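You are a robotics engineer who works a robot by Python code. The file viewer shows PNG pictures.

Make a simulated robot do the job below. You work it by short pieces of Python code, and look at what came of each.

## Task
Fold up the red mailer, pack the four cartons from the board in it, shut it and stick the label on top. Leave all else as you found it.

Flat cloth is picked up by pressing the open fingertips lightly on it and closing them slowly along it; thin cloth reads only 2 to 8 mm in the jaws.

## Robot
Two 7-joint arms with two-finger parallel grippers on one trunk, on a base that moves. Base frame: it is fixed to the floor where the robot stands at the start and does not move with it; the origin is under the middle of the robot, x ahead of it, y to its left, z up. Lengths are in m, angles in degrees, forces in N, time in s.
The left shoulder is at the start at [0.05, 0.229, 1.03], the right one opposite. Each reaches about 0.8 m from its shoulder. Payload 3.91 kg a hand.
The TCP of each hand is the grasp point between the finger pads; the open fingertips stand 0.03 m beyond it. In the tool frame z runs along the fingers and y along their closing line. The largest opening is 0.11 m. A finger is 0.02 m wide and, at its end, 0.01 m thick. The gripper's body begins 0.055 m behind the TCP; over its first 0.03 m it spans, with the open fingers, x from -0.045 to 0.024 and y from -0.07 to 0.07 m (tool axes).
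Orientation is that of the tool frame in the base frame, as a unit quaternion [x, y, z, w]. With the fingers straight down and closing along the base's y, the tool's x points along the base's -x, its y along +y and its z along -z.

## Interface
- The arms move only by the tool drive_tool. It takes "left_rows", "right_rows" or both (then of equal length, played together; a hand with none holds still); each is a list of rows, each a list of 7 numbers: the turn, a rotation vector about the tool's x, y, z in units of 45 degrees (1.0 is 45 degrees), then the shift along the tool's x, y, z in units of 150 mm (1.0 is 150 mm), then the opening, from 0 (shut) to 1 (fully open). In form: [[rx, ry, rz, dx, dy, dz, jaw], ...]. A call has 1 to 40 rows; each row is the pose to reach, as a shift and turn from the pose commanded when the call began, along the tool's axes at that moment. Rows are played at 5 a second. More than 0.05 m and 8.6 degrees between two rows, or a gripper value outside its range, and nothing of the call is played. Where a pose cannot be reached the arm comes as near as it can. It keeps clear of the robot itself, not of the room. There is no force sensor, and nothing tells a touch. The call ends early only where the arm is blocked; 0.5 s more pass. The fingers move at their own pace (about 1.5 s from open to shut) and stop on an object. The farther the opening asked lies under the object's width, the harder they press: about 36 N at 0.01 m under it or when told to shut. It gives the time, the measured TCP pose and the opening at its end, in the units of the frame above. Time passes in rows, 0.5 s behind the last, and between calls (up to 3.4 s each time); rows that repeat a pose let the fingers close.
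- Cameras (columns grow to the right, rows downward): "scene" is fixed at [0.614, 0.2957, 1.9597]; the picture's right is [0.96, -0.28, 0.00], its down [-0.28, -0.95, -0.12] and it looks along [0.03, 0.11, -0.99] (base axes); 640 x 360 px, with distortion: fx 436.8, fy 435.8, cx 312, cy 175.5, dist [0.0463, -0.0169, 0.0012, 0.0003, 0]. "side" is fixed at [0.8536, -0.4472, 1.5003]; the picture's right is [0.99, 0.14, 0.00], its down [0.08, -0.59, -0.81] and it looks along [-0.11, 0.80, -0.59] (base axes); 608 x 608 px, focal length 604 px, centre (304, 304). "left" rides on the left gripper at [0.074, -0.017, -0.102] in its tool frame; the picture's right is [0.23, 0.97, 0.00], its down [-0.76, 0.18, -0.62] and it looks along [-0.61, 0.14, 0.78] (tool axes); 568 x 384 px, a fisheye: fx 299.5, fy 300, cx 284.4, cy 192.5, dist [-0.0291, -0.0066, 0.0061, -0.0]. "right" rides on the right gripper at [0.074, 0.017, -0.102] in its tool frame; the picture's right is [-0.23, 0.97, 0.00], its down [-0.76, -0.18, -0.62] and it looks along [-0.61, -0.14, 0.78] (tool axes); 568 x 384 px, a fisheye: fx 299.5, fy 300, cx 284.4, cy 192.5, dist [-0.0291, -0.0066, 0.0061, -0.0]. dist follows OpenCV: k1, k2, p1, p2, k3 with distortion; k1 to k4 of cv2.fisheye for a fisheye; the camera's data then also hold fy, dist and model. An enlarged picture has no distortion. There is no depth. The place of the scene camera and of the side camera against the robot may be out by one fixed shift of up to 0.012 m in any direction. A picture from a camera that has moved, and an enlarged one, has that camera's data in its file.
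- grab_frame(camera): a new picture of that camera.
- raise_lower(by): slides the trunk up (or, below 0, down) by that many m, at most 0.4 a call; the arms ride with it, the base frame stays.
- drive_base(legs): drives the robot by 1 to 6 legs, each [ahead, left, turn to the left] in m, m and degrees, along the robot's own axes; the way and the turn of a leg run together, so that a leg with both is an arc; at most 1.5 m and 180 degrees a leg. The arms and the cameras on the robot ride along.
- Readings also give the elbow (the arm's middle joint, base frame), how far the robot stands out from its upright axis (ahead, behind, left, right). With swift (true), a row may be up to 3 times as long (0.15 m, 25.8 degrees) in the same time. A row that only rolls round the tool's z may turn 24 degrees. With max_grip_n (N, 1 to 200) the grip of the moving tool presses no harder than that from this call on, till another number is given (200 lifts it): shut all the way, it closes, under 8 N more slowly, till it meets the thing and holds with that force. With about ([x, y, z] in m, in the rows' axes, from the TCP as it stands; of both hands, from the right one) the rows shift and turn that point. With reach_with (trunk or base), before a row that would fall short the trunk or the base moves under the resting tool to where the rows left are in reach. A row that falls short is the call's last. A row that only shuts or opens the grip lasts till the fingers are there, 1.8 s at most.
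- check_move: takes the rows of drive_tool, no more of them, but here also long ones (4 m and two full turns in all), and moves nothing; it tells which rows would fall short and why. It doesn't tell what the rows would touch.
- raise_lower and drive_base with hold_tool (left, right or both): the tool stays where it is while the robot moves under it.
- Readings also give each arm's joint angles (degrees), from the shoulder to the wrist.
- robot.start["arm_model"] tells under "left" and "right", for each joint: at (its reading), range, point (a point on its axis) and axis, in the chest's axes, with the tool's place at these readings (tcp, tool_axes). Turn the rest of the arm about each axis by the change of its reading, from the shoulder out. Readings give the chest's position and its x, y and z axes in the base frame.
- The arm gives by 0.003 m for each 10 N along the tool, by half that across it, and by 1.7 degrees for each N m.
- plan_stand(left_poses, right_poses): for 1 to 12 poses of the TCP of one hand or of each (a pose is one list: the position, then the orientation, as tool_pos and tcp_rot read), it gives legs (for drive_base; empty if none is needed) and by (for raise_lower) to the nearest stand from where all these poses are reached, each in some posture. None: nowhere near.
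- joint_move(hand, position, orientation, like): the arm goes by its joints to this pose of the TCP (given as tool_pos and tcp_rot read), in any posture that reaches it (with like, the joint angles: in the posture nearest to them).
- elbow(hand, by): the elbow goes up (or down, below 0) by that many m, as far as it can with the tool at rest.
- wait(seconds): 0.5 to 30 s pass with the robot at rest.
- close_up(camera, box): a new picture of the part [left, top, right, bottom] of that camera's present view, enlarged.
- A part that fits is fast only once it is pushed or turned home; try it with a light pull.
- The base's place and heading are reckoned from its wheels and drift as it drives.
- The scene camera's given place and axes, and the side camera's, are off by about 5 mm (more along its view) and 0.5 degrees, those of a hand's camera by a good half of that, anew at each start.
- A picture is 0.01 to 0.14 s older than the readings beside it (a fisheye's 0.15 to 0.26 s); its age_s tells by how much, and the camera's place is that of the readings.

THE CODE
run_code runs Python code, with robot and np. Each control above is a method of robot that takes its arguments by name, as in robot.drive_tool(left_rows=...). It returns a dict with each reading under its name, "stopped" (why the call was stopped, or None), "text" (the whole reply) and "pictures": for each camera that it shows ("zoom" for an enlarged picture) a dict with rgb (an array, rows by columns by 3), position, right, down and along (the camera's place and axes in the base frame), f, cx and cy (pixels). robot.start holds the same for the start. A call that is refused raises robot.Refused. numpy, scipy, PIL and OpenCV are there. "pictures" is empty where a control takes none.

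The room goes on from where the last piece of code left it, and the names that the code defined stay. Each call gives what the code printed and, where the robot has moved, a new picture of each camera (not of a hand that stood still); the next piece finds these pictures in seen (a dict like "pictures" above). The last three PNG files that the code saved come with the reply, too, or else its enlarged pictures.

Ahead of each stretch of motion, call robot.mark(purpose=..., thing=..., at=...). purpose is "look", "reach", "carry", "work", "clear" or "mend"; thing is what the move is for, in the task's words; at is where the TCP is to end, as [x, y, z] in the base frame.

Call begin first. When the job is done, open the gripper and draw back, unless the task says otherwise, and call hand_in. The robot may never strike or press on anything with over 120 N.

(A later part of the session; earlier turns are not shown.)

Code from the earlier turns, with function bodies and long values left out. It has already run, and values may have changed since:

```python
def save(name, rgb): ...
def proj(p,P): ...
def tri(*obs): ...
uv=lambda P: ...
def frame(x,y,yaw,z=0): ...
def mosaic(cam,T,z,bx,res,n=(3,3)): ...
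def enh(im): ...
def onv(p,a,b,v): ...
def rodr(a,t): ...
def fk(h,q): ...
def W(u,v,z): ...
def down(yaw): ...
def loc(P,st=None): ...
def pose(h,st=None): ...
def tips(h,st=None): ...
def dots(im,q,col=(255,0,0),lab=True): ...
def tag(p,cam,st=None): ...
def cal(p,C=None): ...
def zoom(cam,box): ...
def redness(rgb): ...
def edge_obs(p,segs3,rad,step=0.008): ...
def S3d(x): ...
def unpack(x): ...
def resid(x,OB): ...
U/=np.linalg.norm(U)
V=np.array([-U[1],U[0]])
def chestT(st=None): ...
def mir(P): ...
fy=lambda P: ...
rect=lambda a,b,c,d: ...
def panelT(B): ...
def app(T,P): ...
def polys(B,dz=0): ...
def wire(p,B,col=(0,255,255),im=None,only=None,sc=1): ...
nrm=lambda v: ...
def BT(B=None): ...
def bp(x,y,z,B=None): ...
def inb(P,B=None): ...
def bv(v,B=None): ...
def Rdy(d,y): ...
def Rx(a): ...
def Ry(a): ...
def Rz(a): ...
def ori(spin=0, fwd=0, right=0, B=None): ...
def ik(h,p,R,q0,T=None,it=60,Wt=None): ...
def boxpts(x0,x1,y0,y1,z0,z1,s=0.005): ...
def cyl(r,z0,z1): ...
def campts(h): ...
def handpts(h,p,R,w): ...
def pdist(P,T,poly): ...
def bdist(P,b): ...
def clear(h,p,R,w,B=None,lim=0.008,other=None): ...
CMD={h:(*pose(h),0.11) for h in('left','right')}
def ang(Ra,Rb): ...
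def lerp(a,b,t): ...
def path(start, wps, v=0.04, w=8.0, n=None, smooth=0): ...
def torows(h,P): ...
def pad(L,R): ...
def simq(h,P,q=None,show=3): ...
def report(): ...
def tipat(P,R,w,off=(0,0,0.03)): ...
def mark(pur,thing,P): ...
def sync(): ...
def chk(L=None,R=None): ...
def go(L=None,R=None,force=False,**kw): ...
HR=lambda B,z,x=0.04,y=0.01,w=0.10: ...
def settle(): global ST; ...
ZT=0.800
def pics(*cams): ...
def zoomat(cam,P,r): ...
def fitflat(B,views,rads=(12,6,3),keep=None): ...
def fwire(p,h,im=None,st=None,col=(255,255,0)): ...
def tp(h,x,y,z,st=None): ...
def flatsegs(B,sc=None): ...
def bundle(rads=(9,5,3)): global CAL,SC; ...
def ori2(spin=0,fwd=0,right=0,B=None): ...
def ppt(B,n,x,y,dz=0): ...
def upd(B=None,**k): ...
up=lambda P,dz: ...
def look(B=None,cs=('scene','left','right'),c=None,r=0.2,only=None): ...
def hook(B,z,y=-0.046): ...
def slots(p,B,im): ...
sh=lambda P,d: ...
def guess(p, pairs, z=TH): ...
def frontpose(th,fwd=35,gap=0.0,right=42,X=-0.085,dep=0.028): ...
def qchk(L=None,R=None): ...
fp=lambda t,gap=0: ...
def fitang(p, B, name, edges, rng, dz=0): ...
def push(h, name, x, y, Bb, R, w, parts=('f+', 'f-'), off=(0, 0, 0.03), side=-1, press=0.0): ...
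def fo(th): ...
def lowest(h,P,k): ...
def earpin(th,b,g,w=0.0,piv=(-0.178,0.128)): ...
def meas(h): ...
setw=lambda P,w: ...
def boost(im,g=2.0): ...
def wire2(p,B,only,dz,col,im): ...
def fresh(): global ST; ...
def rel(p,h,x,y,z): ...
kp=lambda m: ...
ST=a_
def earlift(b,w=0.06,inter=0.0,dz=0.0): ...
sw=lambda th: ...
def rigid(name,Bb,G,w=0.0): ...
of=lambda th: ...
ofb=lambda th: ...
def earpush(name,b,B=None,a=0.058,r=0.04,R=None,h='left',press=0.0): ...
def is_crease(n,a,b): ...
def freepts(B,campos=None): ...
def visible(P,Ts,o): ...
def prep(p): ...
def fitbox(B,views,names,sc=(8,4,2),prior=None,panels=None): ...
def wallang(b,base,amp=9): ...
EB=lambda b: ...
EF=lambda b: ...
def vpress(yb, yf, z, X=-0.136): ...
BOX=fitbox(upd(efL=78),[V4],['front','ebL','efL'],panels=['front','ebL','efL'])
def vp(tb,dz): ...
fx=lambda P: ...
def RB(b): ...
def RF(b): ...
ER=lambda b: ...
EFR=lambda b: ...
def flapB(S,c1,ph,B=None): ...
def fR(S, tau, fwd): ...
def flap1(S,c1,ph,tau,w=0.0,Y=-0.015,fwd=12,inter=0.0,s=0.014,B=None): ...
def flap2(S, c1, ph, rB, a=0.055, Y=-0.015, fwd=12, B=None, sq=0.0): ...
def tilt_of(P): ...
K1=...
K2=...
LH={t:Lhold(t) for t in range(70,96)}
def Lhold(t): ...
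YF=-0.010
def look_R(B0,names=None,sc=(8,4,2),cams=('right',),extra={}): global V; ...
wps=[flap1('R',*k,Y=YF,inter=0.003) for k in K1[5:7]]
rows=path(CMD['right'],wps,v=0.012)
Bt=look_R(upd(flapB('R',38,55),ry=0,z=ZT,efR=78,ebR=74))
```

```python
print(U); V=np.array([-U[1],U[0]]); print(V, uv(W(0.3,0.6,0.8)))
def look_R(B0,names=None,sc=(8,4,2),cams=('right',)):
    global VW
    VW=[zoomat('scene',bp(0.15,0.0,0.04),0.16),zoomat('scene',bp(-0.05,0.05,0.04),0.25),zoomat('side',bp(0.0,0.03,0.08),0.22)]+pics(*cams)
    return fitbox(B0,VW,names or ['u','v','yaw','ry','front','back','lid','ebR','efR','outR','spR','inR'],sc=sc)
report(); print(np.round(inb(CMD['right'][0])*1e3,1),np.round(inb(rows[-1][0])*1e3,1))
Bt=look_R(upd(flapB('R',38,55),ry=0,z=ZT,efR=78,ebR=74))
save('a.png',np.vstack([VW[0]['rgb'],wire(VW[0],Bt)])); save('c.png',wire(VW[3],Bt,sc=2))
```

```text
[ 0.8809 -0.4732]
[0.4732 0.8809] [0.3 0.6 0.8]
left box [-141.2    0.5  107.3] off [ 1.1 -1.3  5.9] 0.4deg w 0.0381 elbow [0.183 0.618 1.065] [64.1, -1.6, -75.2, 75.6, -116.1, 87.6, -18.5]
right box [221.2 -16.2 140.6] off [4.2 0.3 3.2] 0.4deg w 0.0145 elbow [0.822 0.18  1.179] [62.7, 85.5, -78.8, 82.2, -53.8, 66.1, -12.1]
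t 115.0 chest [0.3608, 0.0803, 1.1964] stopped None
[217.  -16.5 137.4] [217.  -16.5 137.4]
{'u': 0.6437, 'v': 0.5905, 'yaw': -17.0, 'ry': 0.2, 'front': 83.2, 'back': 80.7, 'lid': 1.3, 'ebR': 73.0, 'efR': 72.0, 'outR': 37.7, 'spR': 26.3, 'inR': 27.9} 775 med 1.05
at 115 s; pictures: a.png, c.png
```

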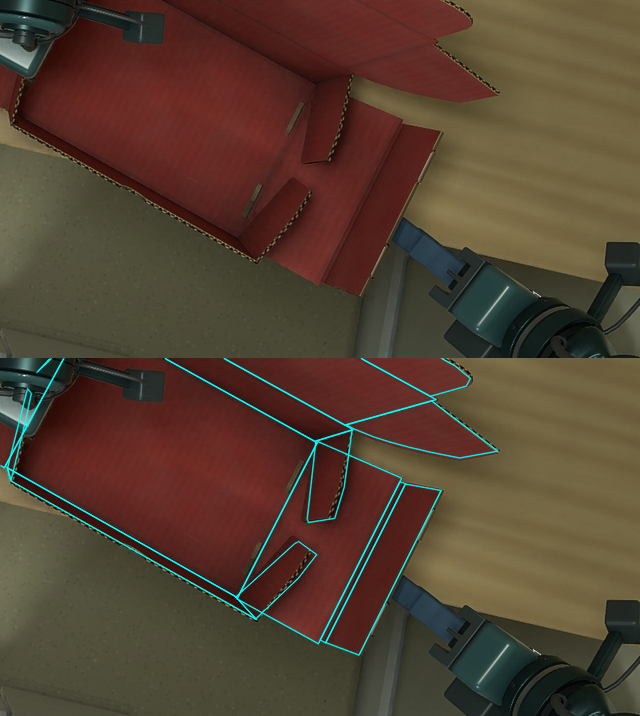

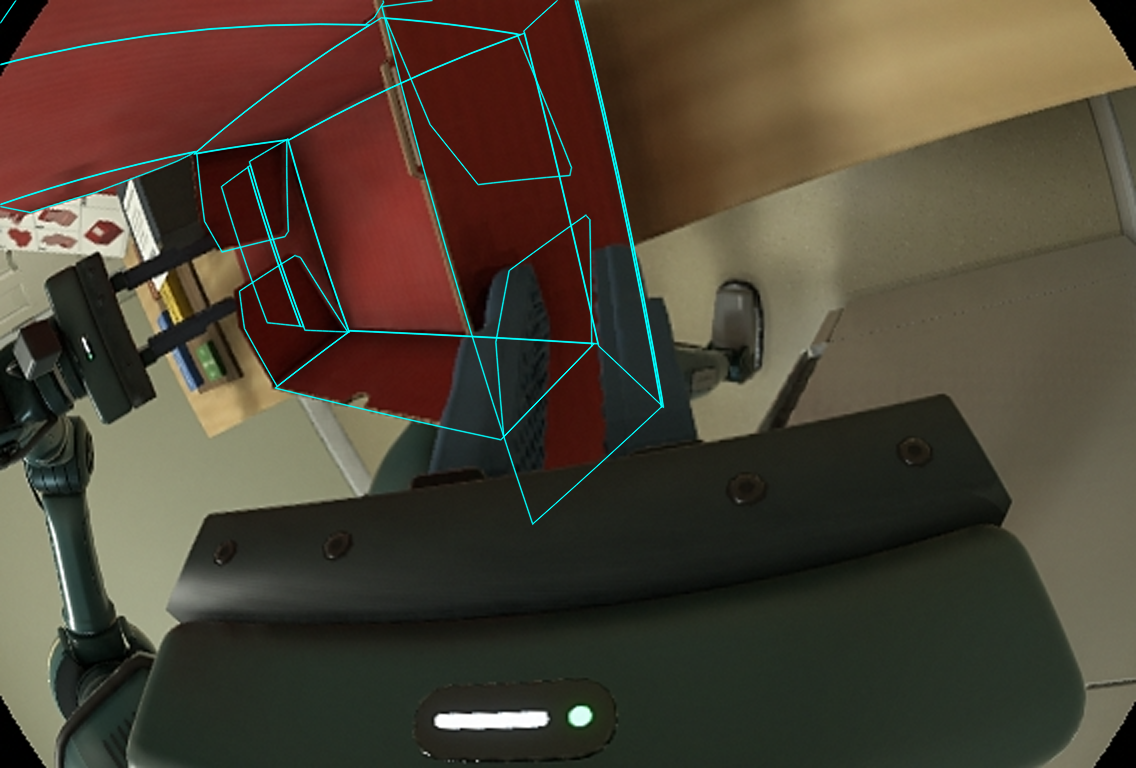

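```python
CMD['right']=(CMD['right'][0]+bv([0.004,0.0003,0.0025]),CMD['right'][1],CMD['right'][2])
BOX.update(u=0.6443,v=0.5908,yaw=-16.8,front=83,back=81)
P1=[flap1('R',*k,Y=YF,inter=0.0) for k in K1[7:]]
P2=[flap2('R',*k,Y=YF) for k in K2]
for k,p in zip(K1[7:]+K2,P1+P2):
    c1,ph=k[:2]
    Bb=upd(flapB('R',c1,ph),ebR=min(90,max(75,c1+35)),efR=min(90,max(75,c1+35)),front=88 if c1>60 else 83,back=88 if c1>60 else 81)
    print(k,np.round(inb(p[0])*1e3,1),'tilt %.0f'%np.degrees(np.arctan2(-(BT()[:3,:3].T@p[1])[0,2],-(BT()[:3,:3].T@p[1])[2,2])),'w %.1f'%(p[2]*1e3),clear('right',*p,B=Bb,lim=0.004,other=CMD['left']))
```

```text
(44, 64, 40, 0.03) [204.6 -16.5 133. ] tilt 40 w 30.0 {'f-:inR': 0.0}
(48, 75, 47, 0.048) [191.2 -16.5 119. ] tilt 47 w 48.0 {'f-:inR': -0.0}
(51, 86, 53, 0.066) [181.  -16.5 101.5] tilt 53 w 66.0 {'f-:inR': 0.0}
(51, 88, 0.068) [176.8 -16.5  97.4] tilt 59 w 64.9 {'f+:outR': 0.0, 'f-:inR': -0.0}
(62, 82, 0.068) [161.1 -16.5 106.2] tilt 53 w 66.3 {'f+:outR': 0.0, 'f-:inR': 0.0}
(74, 72, 0.068) [144.4 -16.5 112.9] tilt 49 w 68.5 {'f+:outR': -0.0, 'f-:inR': 0.0}
(84, 63, 0.068) [130.1 -16.5 116.1] tilt 47 w 70.3 {'f+:outR': -0.0, 'f-:inR': -0.0}
(90, 60, 0.068) [119.8 -16.5 116.6] tilt 43 w 70.8 {'f+:efR': 2.5, 'f+:outR': -0.0, 'f-:inR': -0.0}
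(90, 75, 0.068) [111.2 -16.5 113.9] tilt 31 w 67.9 {'f+:efR': 2.5, 'f+:outR': 0.0, 'f-:inR': 0.0}
(90, 90, 0.066) [104.3 -16.5 108.1] tilt 20 w 65.0 {'f+:efR': 2.5, 'f+:outR': -0.0, 'f-:inR': -0.0}
(90, 105, 0.064) [ 98.8 -16.5 101.1] tilt 9 w 60.9 {'f+:efR': 2.5, 'f+:outR': 0.0, 'f+:spR': 3.4, 'f-:inR': 0.0}
(90, 120, 0.054) [ 99.2 -16.5  89.3] tilt 5 w 55.8 {'f+:efR': 2.5, 'f+:outR': -0.0, 'f+:spR': 3.4, 'f-:inR': 0.0}
(90, 135, 0.043) [102.8 -16.5  77.6] tilt 4 w 47.7 {'f+:efR': 2.5, 'f+:outR': -0.0, 'f+:spR': 4.0, 'f-:inR': -0.0}
(90, 150, 0.035) [107.3 -16.5  68.8] tilt 3 w 36.7 {'f+:efR': 2.5, 'f+:outR': -0.0, 'f+:spR': 3.4, 'f-:inR': 0.0}
(90, 165, 0.029) [113.7 -16.5  62.4] tilt 2 w 23.7 {'f+:efR': 2.5, 'f+:outR': -0.0, 'f+:spR': 3.7, 'f-:inR': 0.0}
(90, 178, 0.027) [118.7 -16.5  60. ] tilt 1 w 11.5 {'f+:efR': 2.5, 'f+:outR': 0.0, 'f+:spR': 2.0, 'f-:spR': 2.9, 'f-:inR': -0.0}
at 115 s; pictures: none, as the robot has not moved
```

```python
wps=[P1[0],P1[1],P1[2],flap2('R',55,86,0.068,Y=YF),P2[1]]
rows=path(CMD['right'],wps,v=0.012,w=4)
for r_ in rows: print(np.round(inb(r_[0])*1e3,1),round(r_[2]*1e3,1))
mark('work','right side flap of the mailer',rows[-1])
go(R=rows,max_grip_n=200)
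Bt=look_R(upd(flapB('R',62,82),ry=0,z=ZT,efR=84,ebR=82))
save('a.png',np.vstack([VW[0]['rgb'],wire(VW[0],Bt)])); save('c.png',wire(VW[3],Bt,sc=2))
```

```text
[213.1 -15.7 136.4] 22.5
[204.5 -16.5 132.9] 30.1
[197.8 -16.5 125.9] 39.1
[191.1 -16.5 118.8] 48.2
[185.8 -16.5 109.7] 57.6
[180.  -16.5 101.4] 65.9
[170.4 -16.5 101.3] 65.4
[161.1 -16.5 106.2] 66.3
right joints allow a turn about the tool's z of: [200.0, -150.0]
left box [-140.3    2.2  106.9] off [1.4 0.5 5.5] 0.3deg w 0.038 elbow [0.183 0.618 1.065] [64.1, -1.6, -75.2, 75.5, -116.0, 87.6, -18.5]
right box [159.2 -16.9 104.8] off [-1.9 -0.4 -1.4] 0.3deg w 0.0663 elbow [0.822 0.201 1.156] [53.2, 79.9, -80.3, 78.6, -29.8, 63.5, -24.9]
t 117.0 chest [0.3607, 0.0804, 1.1964] stopped None
{'u': 0.6445, 'v': 0.5904, 'yaw': -17.1, 'ry': -0.0, 'front': 83.0, 'back': 81.3, 'lid': 0.7, 'ebR': 77.5, 'efR': 78.4, 'outR': 66.2, 'spR': 40.3, 'inR': 40.2} 678 med 1.03
at 117 s; pictures: scene, right, side, a.png, c.png
```

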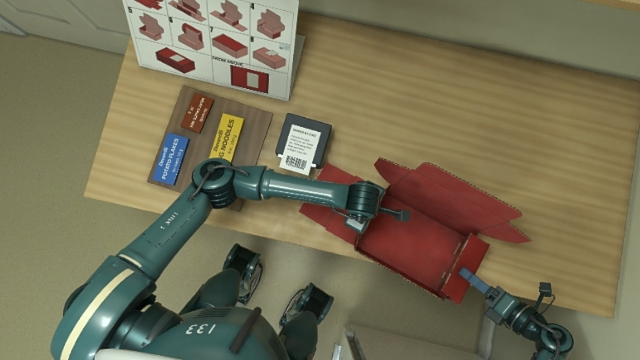

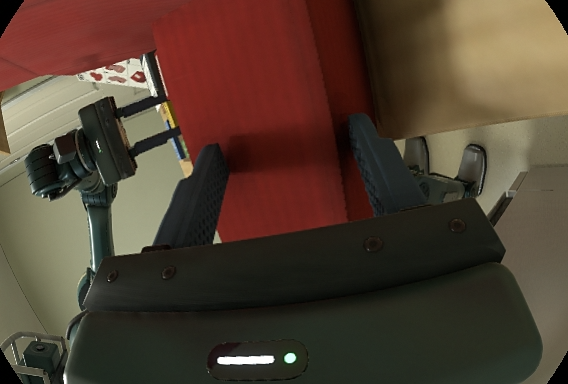

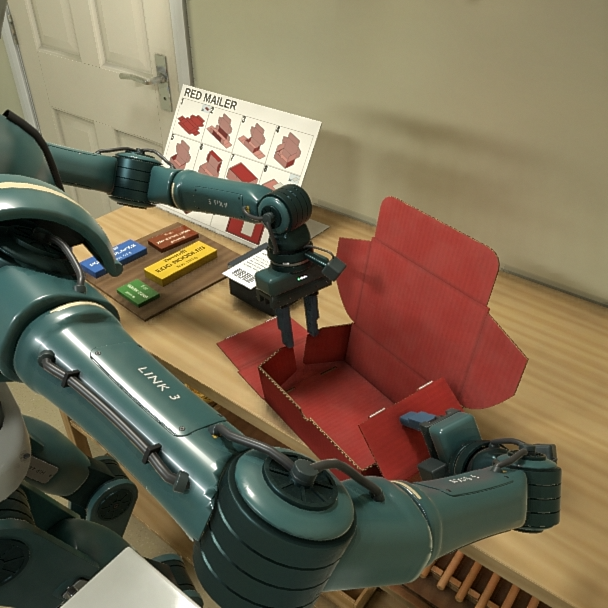

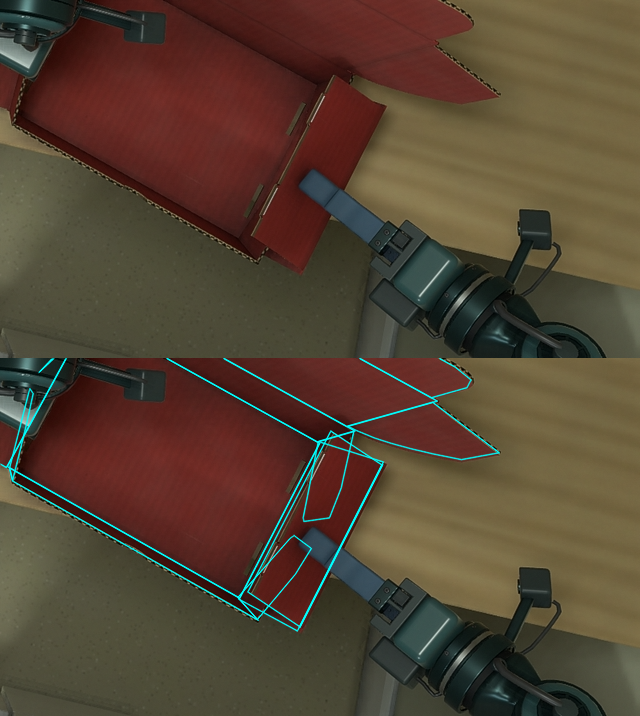

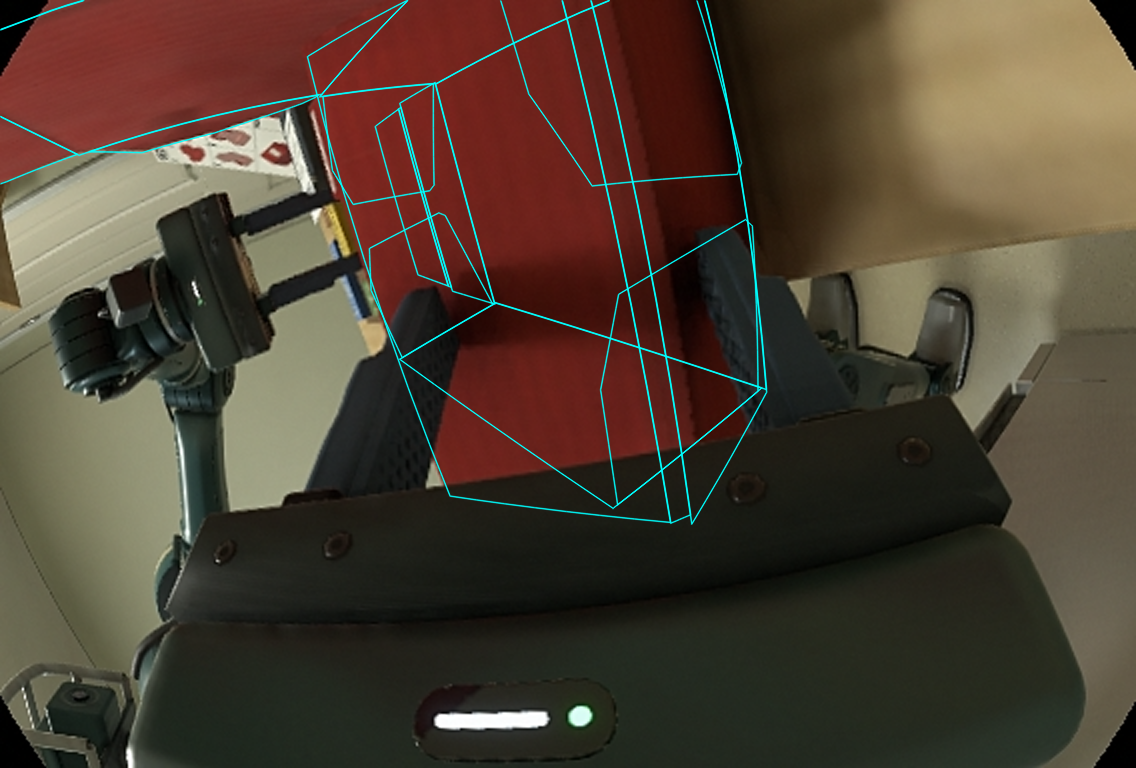

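```python
print(np.round(BT()[:3,:3].T@(LH[89][0]-LH[75][0])*1e3,1),LH[89][2],LH[75][2])
Lc=CMD['left']; Lup=(Lc[0]+bv([0.0,-0.001,-0.009]),Lc[1],0.0215)
CMD['right']=(CMD['right'][0]+bv([-0.0015,0,-0.001]),CMD['right'][1],CMD['right'][2])
BOX.update(u=0.6445,v=0.5905,yaw=-17.0)
wps=[flap2('R',*k,Y=YF) for k in [(74,72,.068),(84,63,.068),(88.5,62,.068)]]
rows=path(CMD['right'],wps,v=0.009,w=4)
Lr=path(Lc,[Lup],n=4); Lr+= [Lup]*(len(rows)-len(Lr))
print(len(rows))
mark('work','right side flap of the mailer',rows[-1])
go(L=Lr,R=rows)
Bt=look_R(upd(flapB('R',88,62),ry=0,z=ZT,efR=89,ebR=89,front=88,back=88),names=['u','v','yaw','ry','front','back','lid','outR','spR','inR'])
save('a.png',np.vstack([VW[0]['rgb'],wire(VW[0],Bt)])); save('b.png',wire(VW[2],Bt)); save('c.png',wire(VW[3],Bt,sc=2))
```

```text
[  0.1  -8.2 -12.4] 0.018367505463916505 0.03970986431547639
5
left joints allow a turn about the tool's z of: [150.0, -210.0]
right joints allow a turn about the tool's z of: [180.0, -160.0]
left box [-142.6    0.9   99.7] off [-0.7  0.4  7.3] 0.6deg w 0.0195 elbow [0.178 0.612 1.063] [63.3, -1.2, -75.7, 75.8, -116.7, 86.6, -18.4]
right box [121.6 -15.8 115.5] off [-0.1  0.7 -0.9] 0.2deg w 0.0702 elbow [0.822 0.189 1.168] [57.4, 82.8, -80.3, 93.3, -46.9, 53.8, -8.4]
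t 118.3 chest [0.3607, 0.0807, 1.1964] stopped None
{'u': 0.6453, 'v': 0.5905, 'yaw': -17.1, 'ry': -0.1, 'front': 88.8, 'back': 88.9, 'lid': 0.8, 'outR': 89.7, 'spR': 31.0, 'inR': 30.9} 700 med 1.54
at 118 s; pictures: scene, right, left, side, a.png, b.png, c.png
```

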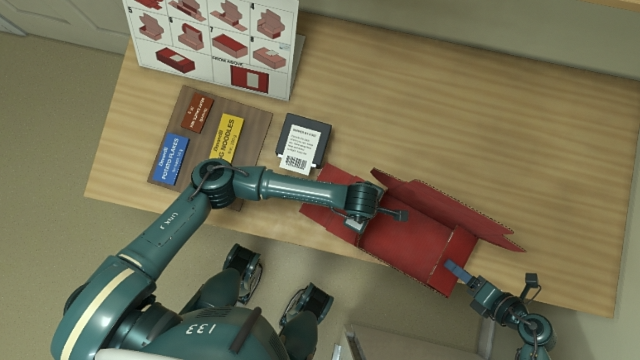

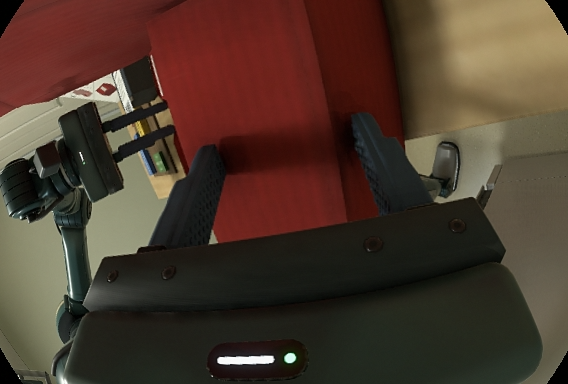

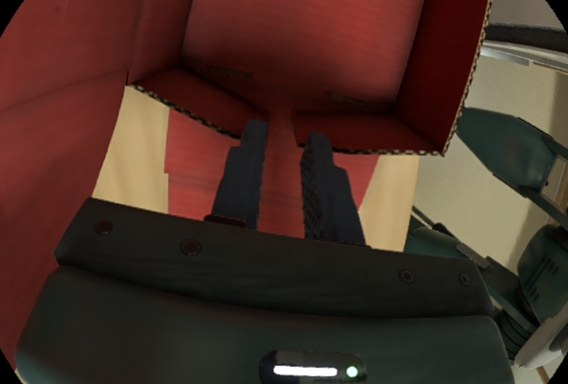

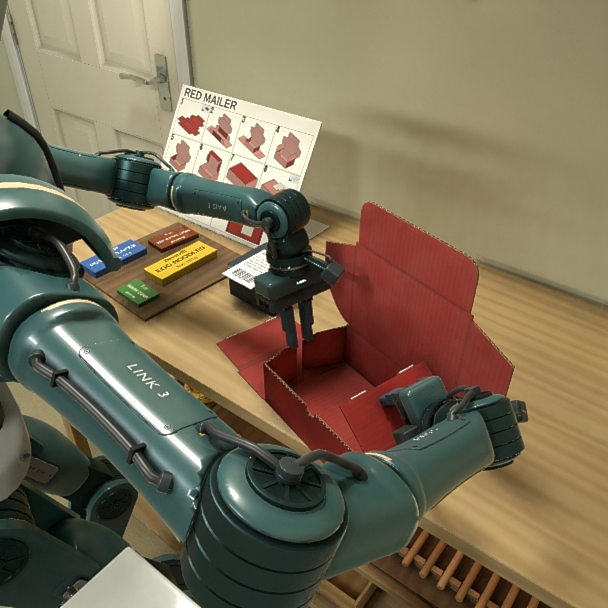

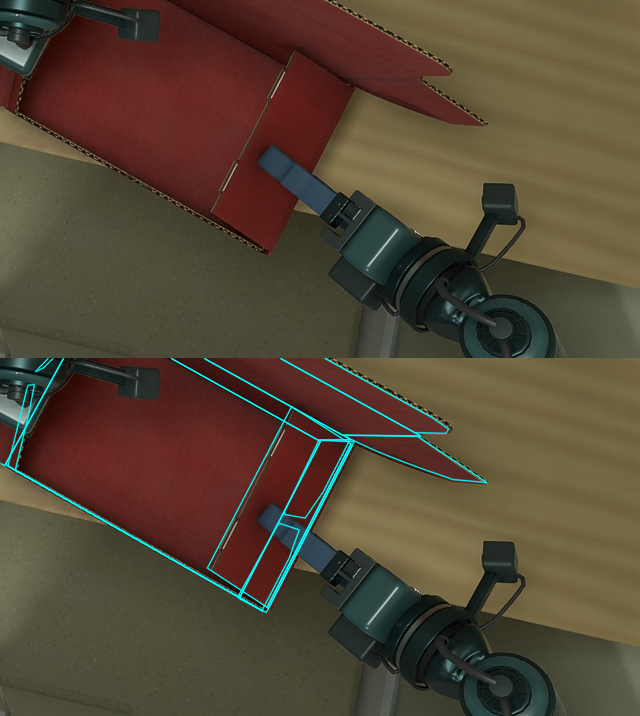

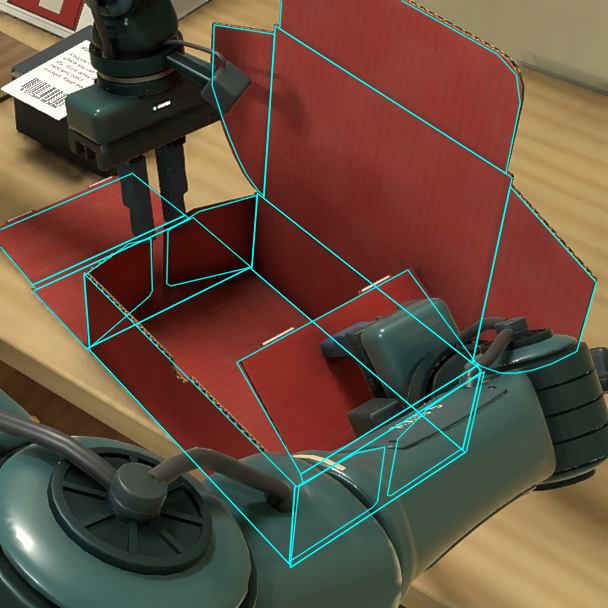

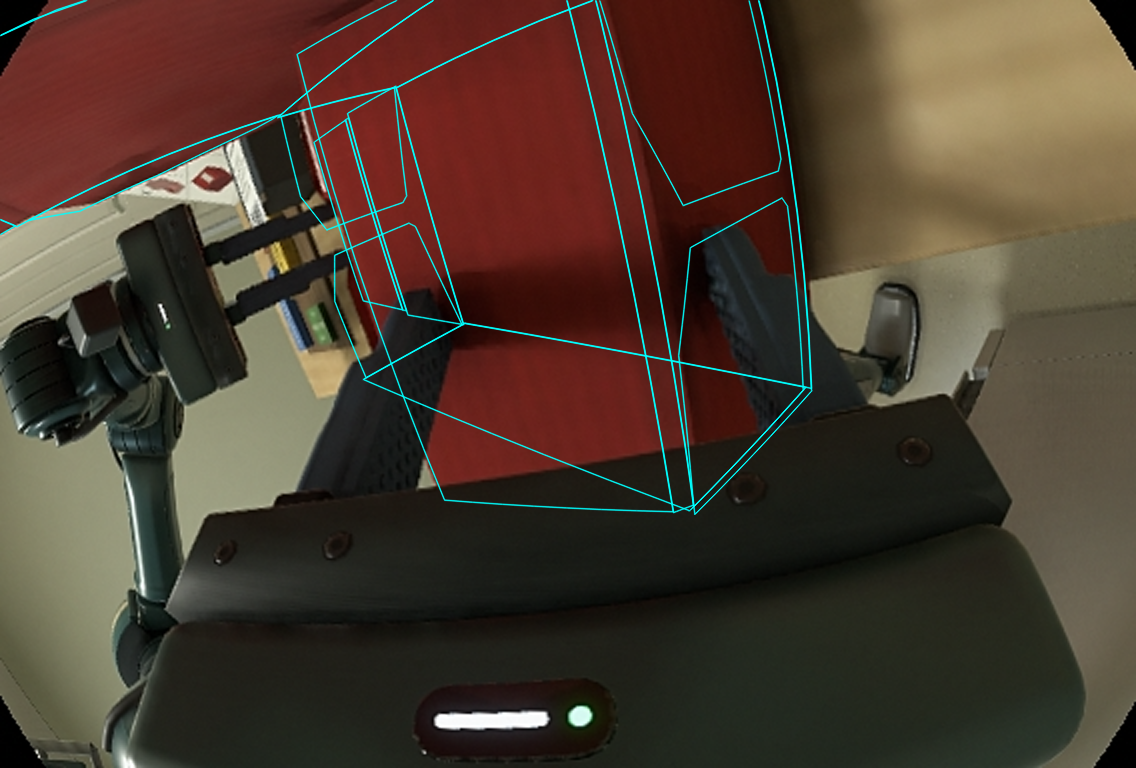

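```python
BOX.update(u=0.6453,v=0.5905,yaw=-17.1,front=89,back=89,ebR=89,efR=89)
ks=[(89,75,.068),(89,90,.066),(89,105,.064),(89,120,.054),(89,135,.043),(89,150,.035),(89,160,.031)]
wps=[flap2('R',*k,Y=YF) for k in ks]
for k,p in zip(ks,wps): print(k,{a:b for a,b in clear('right',*p,B=flapB('R',*k[:2]),lim=0.02,other=CMD['left']).items() if a[0]!='f'})
rows=path(CMD['right'],wps,v=0.008,w=5); print(len(rows),[round(r_[2]*1e3) for r_ in rows])
mark('work','right side flap of the mailer',rows[-1])
go(R=rows); print(ST['text'][:600])
Bt=look_R(upd(flapB('R',89,160),ry=0,z=ZT),names=['u','v','yaw','ry','front','back','lid','outR','spR','inR'])
save('a.png',np.vstack([VW[0]['rgb'],wire(VW[0],Bt)])); save('c.png',wire(VW[3],Bt,sc=2))
```

```text
(89, 75, 0.068) {}
(89, 90, 0.066) {}
(89, 105, 0.064) {'cam:duR': 19.1}
(89, 120, 0.054) {'cam:duR': 18.0}
(89, 135, 0.043) {'cam:duR': 17.9}
(89, 150, 0.035) {'cam:duR': 17.9}
(89, 160, 0.031) {'cam:duR': 17.8}
12 [69, 68, 67, 66, 64, 62, 61, 57, 53, 47, 39, 28]
right joints allow a turn about the tool's z of: [130.0, -210.0]
left box [-143.5    0.3   99.4] off [-0.8  0.4  7. ] 0.4deg w 0.0196 elbow [0.178 0.612 1.063] [63.3, -1.2, -75.7, 75.7, -116.8, 86.6, -18.3]
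right box [111.6 -16.1  65.9] off [-0.5  0.3  1.4] 0.5deg w 0.0287 elbow [0.826 0.231 1.158] [65.8, 75.0, -89.6, 109.1, -110.3, 59.7, 40.5]
t 121.4 chest [0.3607, 0.0806, 1.1964] stopped None
clock: 121.4
left_tool_pos: [0.7473, 0.3171, 0.8994]
left_tcp_rot: [0.922, -0.377, 0.084, 0.031]
left_gripper_width: 0.0196
left_joint angles: [63.3, -1.2, -75.7, 75.7, -116.8, 86.6, -18.3]
left_elbow: [0.4466, 0.4547, 1.0627]
right_tool_pos: [0.9149, 0.1241, 0.8659]
right_tcp_rot: [0.921, 0.375, 0.09, -0.058]
right_gripper_width: 0.0287
right_joint angles: [65.8, 75.0, -89.6, 109.1, -110.3, 59.7, 40.5]
right_elbow: [0.8371, -0.1871, 1.158]
right joints allow a turn about the tool's z of: [130.0, -210.0]
trunk travel left (down, up): [-0.418, 0.085]
robot x, y, heading: [0.3636, 0.0792, 45.7]

{'u': 0.6453, 'v': 0.5905, 'yaw': -17.1, 'ry': 0.0, 'front': 88.9, 'back': 89.1, 'lid': 0.8, 'outR': 89.0, 'spR': 80.0, 'inR': 80.0} 711 med 1.71
at 121 s; pictures: scene, right, side, a.png, c.png
```

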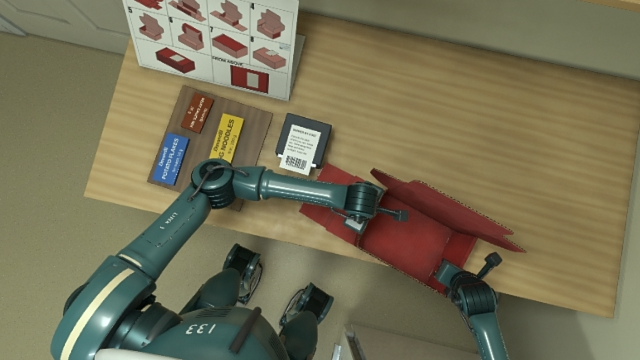

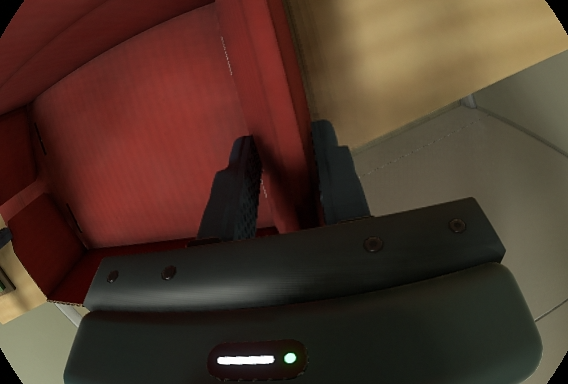

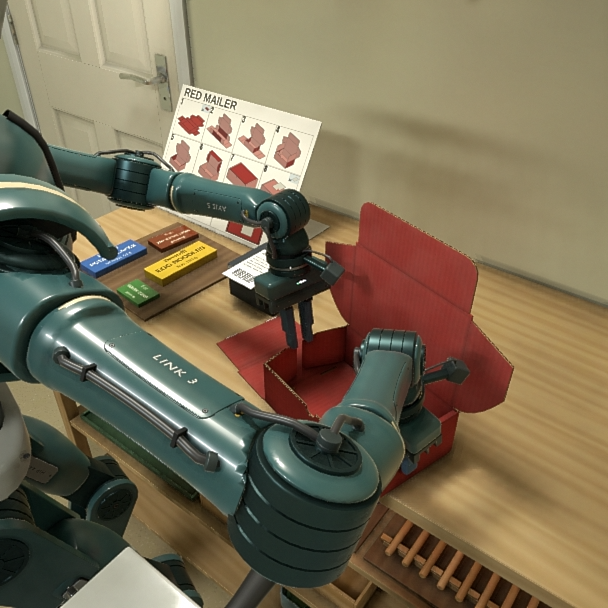

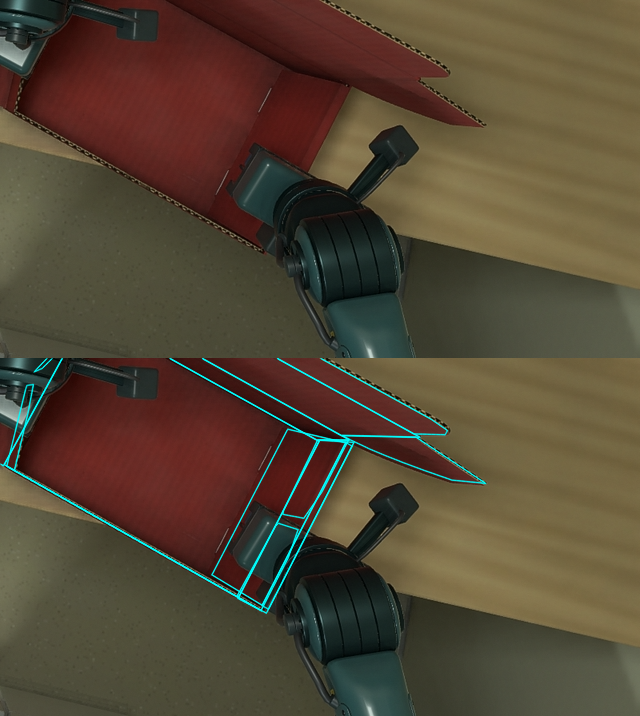

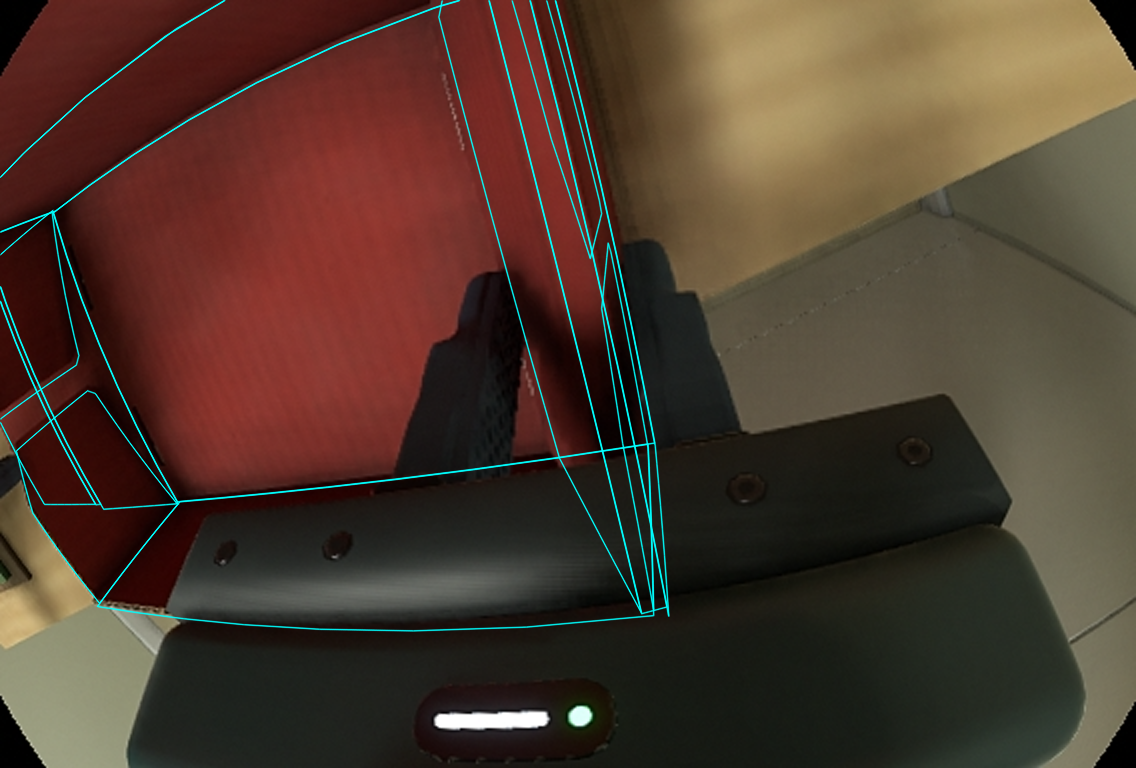

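```python
Rq=fR('R',0,12); y0=-0.0164
def q(x,z,w): return (bp(x,y0,z),Rq,w)
rows=[q(0.1150,0.063,0.0235),q(0.1175,0.061,0.018),q(0.1192,0.059,0.0125),q(0.1194,0.057,0.006),q(0.1194,0.054,0.0),q(0.1194,0.051,0.0),q(0.1194,0.049,0.0)]
mark('work','right inner wall of the mailer, tabs into slots',rows[-1])
go(R=rows,max_grip_n=22); print(ST['text'][600:]); print([k for k in ST])
zr=zoom('right',[150,0,390,240]); save('c.png',zr['rgb'])
```

```text
right joints allow a turn about the tool's z of: [130.0, -210.0]
left box [-145.3    0.6   99.4] off [-2.6  0.6  7. ] 0.9deg w 0.0201 elbow [0.178 0.613 1.063] [63.2, -1.2, -75.8, 75.6, -117.0, 86.2, -18.4]
right box [114.7 -15.2  65. ] off [-4.7  1.2 16. ] 1.3deg w 0.0234 elbow [0.822 0.235 1.153] [65.1, 74.8, -89.6, 108.8, -112.3, 59.5, 41.0]
t 123.0 chest [0.3596, 0.0794, 1.1959] stopped None
nds out: [0.494, 0.295, 0.295, 0.582]
chest position: [0.3596, 0.0794, 1.1959]
chest axes: [[0.6987, 0.7154, 0.0036], [-0.7154, 0.6987, -0.0026], [-0.0044, -0.0008, 1.0]]
['stopped', 'text', 'clock', 'left_tool_pos', 'left_tcp_rot', 'left_gripper_width', 'left_joint angles', 'left_elbow', 'right_tool_pos', 'right_tcp_rot', 'right_gripper_width', 'right_joint angles', 'right_elbow', "right joints allow a turn about the tool's z of", 'trunk travel left (down, up)', 'robot x, y, heading', 'stands out', 'chest position', 'chest axes', 'pictures']
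at 123 s; pictures: scene, right, side, c.png
```

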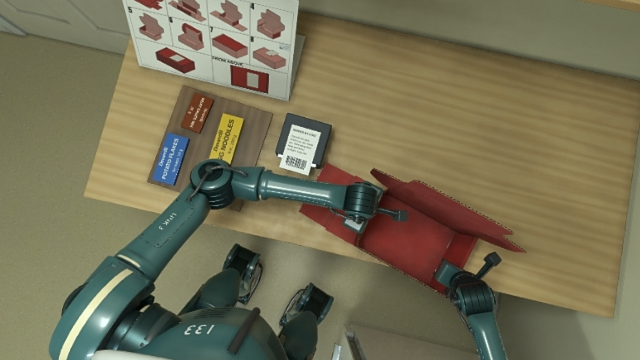

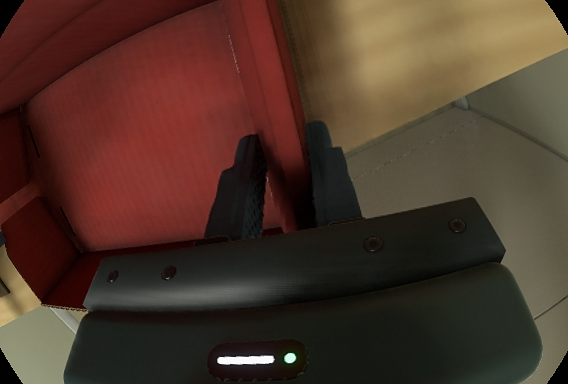

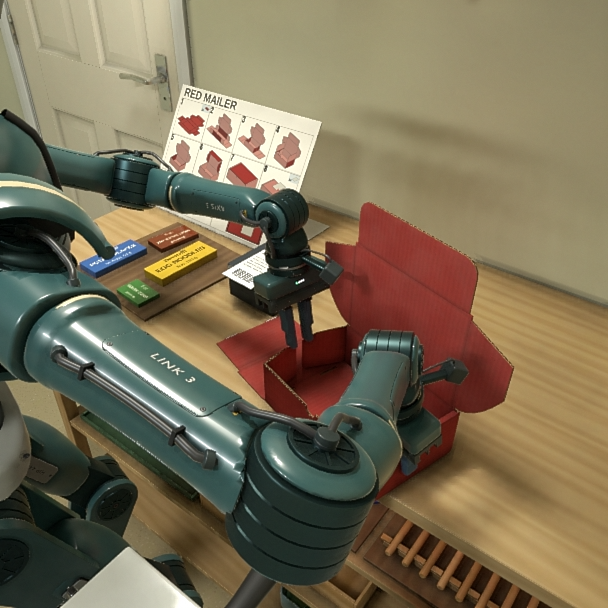

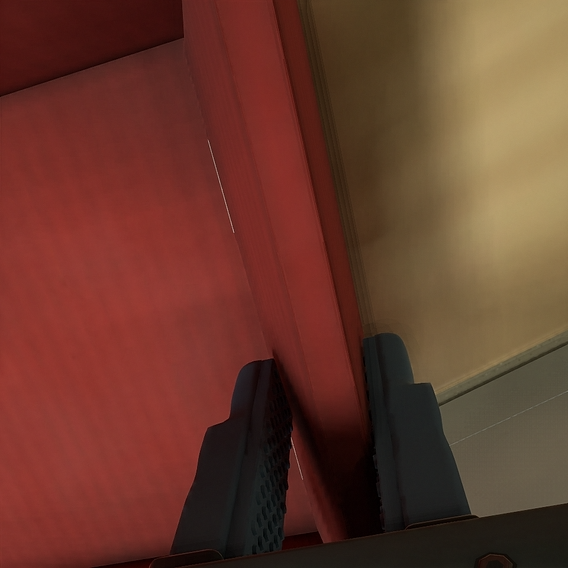

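```python
rows=[q(0.1175,0.057,0.0),q(0.1170,0.064,0.0),q(0.1175,0.067,0.0),q(0.1185,0.0675,0.0),q(0.119,0.0675,0.0)]
mark('work','right inner wall of the mailer, tabs into slots',rows[-1])
go(R=rows,max_grip_n=30); print(ST['text'][-400:])
zr=zoom('right',[150,0,390,240]); save('c.png',zr['rgb'])
```

```text
right joints allow a turn about the tool's z of: [130.0, -210.0]
left box [-143.6    0.9   98.6] off [-0.9  0.9  6.2] 0.4deg w 0.0196 elbow [0.178 0.613 1.063] [63.3, -1.2, -75.7, 75.8, -116.7, 86.6, -18.3]
right box [118.6 -15.9  67.5] off [-0.4  0.5  0. ] 0.9deg w 0.0184 elbow [0.826 0.234 1.156] [65.3, 75.3, -88.9, 109.2, -111.4, 60.8, 40.7]
t 124.5 chest [0.3621, 0.0797, 1.1961] stopped None
-88.9, 109.2, -111.4, 60.8, 40.7]
right_elbow: [0.8379, -0.185, 1.1565]
right joints allow a turn about the tool's z of: [130.0, -210.0]
trunk travel left (down, up): [-0.418, 0.085]
robot x, y, heading: [0.3636, 0.0792, 45.7]
stands out: [0.495, 0.295, 0.295, 0.585]
chest position: [0.3621, 0.0797, 1.1961]
chest axes: [[0.6986, 0.7155, 0.0012], [-0.7155, 0.6986, -0.0008], [-0.0014, -0.0002, 1.0]]
at 125 s; pictures: scene, right, side, c.png
```

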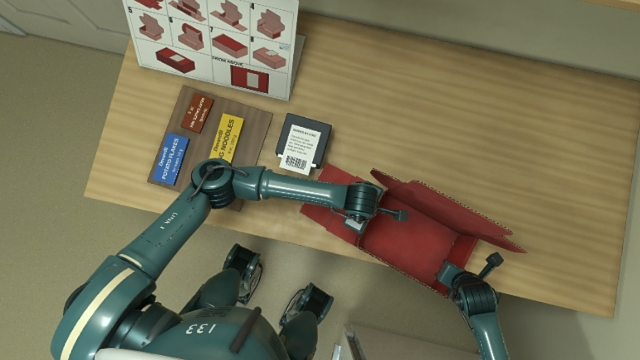

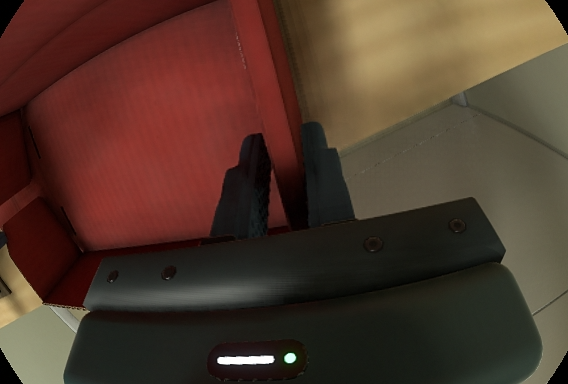

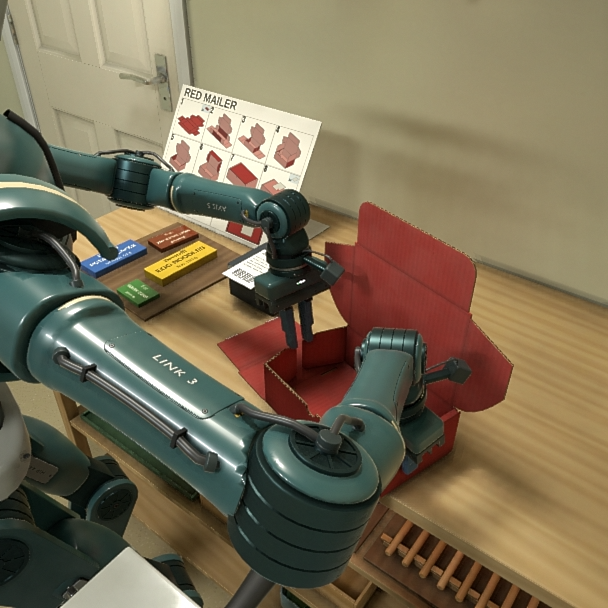

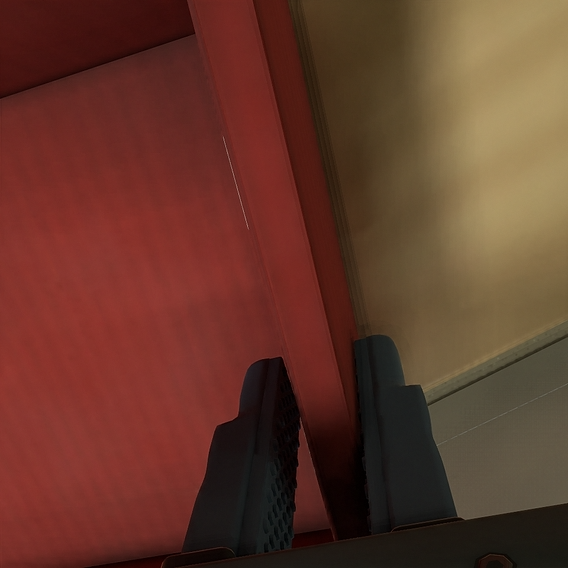

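```python
g=robot.grab_frame(camera='right'); print({k:v for k,v in g.items() if k not in('pictures',)})
zr=zoom('right',[190,0,330,140]); zs=zoomat('scene',bp(0.11,0.0,0.04),0.1); zd=zoomat('side',bp(0.11,0.0,0.04),0.12)
save('a.png',np.hstack([zr['rgb'],wire(zr,upd(outR=89,spR=90,inR=79))])); save('b.png',zs['rgb']); save('c.png',wire(zd,upd(outR=89,spR=90,inR=79)))
```

```text
{'stopped': None, 'text': 'taken', 'taken': ''}
at 125 s; pictures: a.png, b.png, c.png
```

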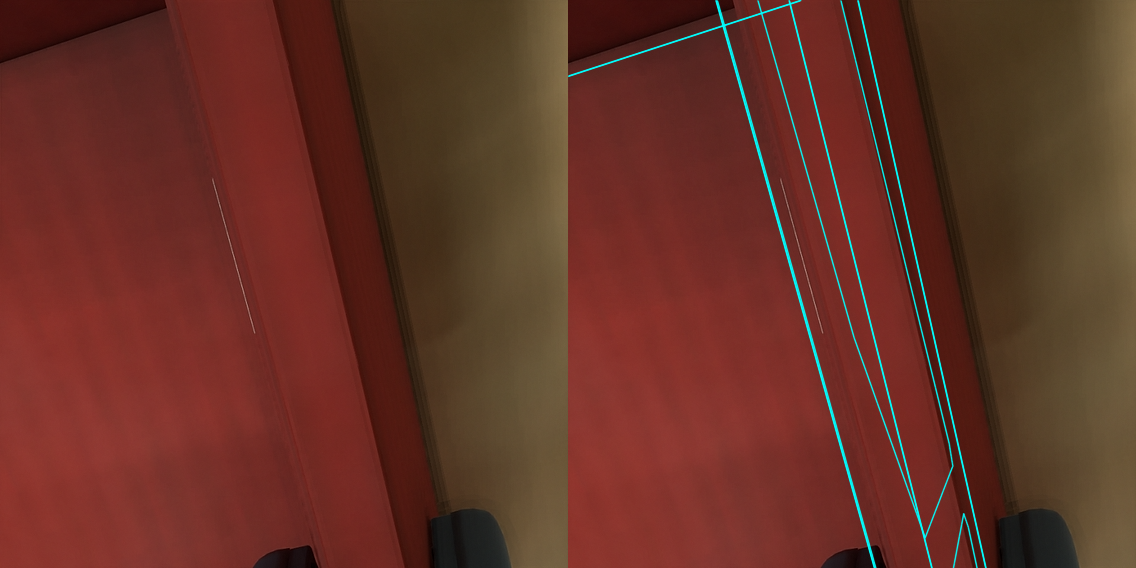

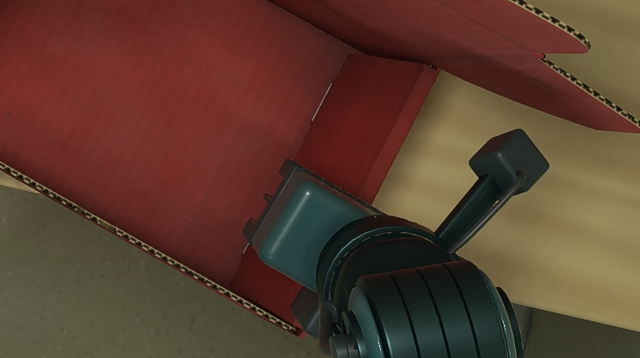

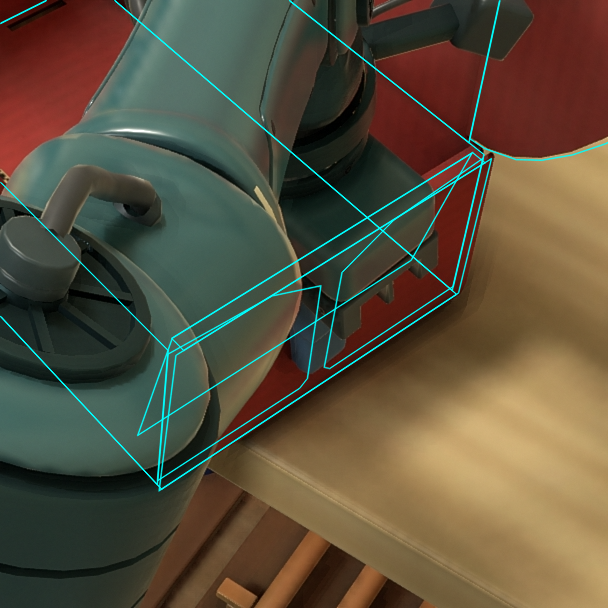

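```python
xo=0.1255
rows=[q(xo-0.0125,0.0665,0.025),q(xo-0.0145,0.060,0.029),q(xo-0.016,0.051,0.032),q(xo-0.016,0.0425,0.032),
      q(xo-0.0145,0.0445,0.030),q(xo-0.0115,0.0465,0.024),q(xo-0.0085,0.047,0.017),q(xo-0.006,0.047,0.010),q(xo-0.0052,0.047,0.003),q(xo-0.0052,0.047,0.0)]
mark('mend','right inner wall of the mailer, tabs into slots',rows[-1])
go(R=rows,max_grip_n=200); print(ST['text'][-300:])
zr=zoom('right',[150,0,390,240]); zs=zoomat('scene',bp(0.11,0.0,0.04),0.1); save('c.png',zr['rgb']); save('b.png',zs['rgb'])
```

```text
right joints allow a turn about the tool's z of: [130.0, -210.0]
left box [-143.5    1.    98.6] off [-0.8  1.   6.2] 0.4deg w 0.0195 elbow [0.178 0.613 1.063] [63.3, -1.1, -75.7, 75.8, -116.8, 86.5, -18.4]
right box [121.5 -17.3  46. ] off [ 1.2 -0.9 -1. ] 0.3deg w 0.0088 elbow [0.82  0.238 1.149] [62.8, 74.0, -89.5, 107.3, -114.3, 58.7, 41.4]
t 126.8 chest [0.3621, 0.0793, 1.1961] stopped None
out the tool's z of: [130.0, -210.0]
trunk travel left (down, up): [-0.418, 0.085]
robot x, y, heading: [0.3636, 0.0792, 45.7]
stands out: [0.495, 0.295, 0.295, 0.582]
chest position: [0.3621, 0.0793, 1.1961]
chest axes: [[0.6987, 0.7154, 0.0014], [-0.7154, 0.6987, -0.0006], [-0.0014, -0.0006, 1.0]]
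at 127 s; pictures: scene, right, side, c.png, b.png
```

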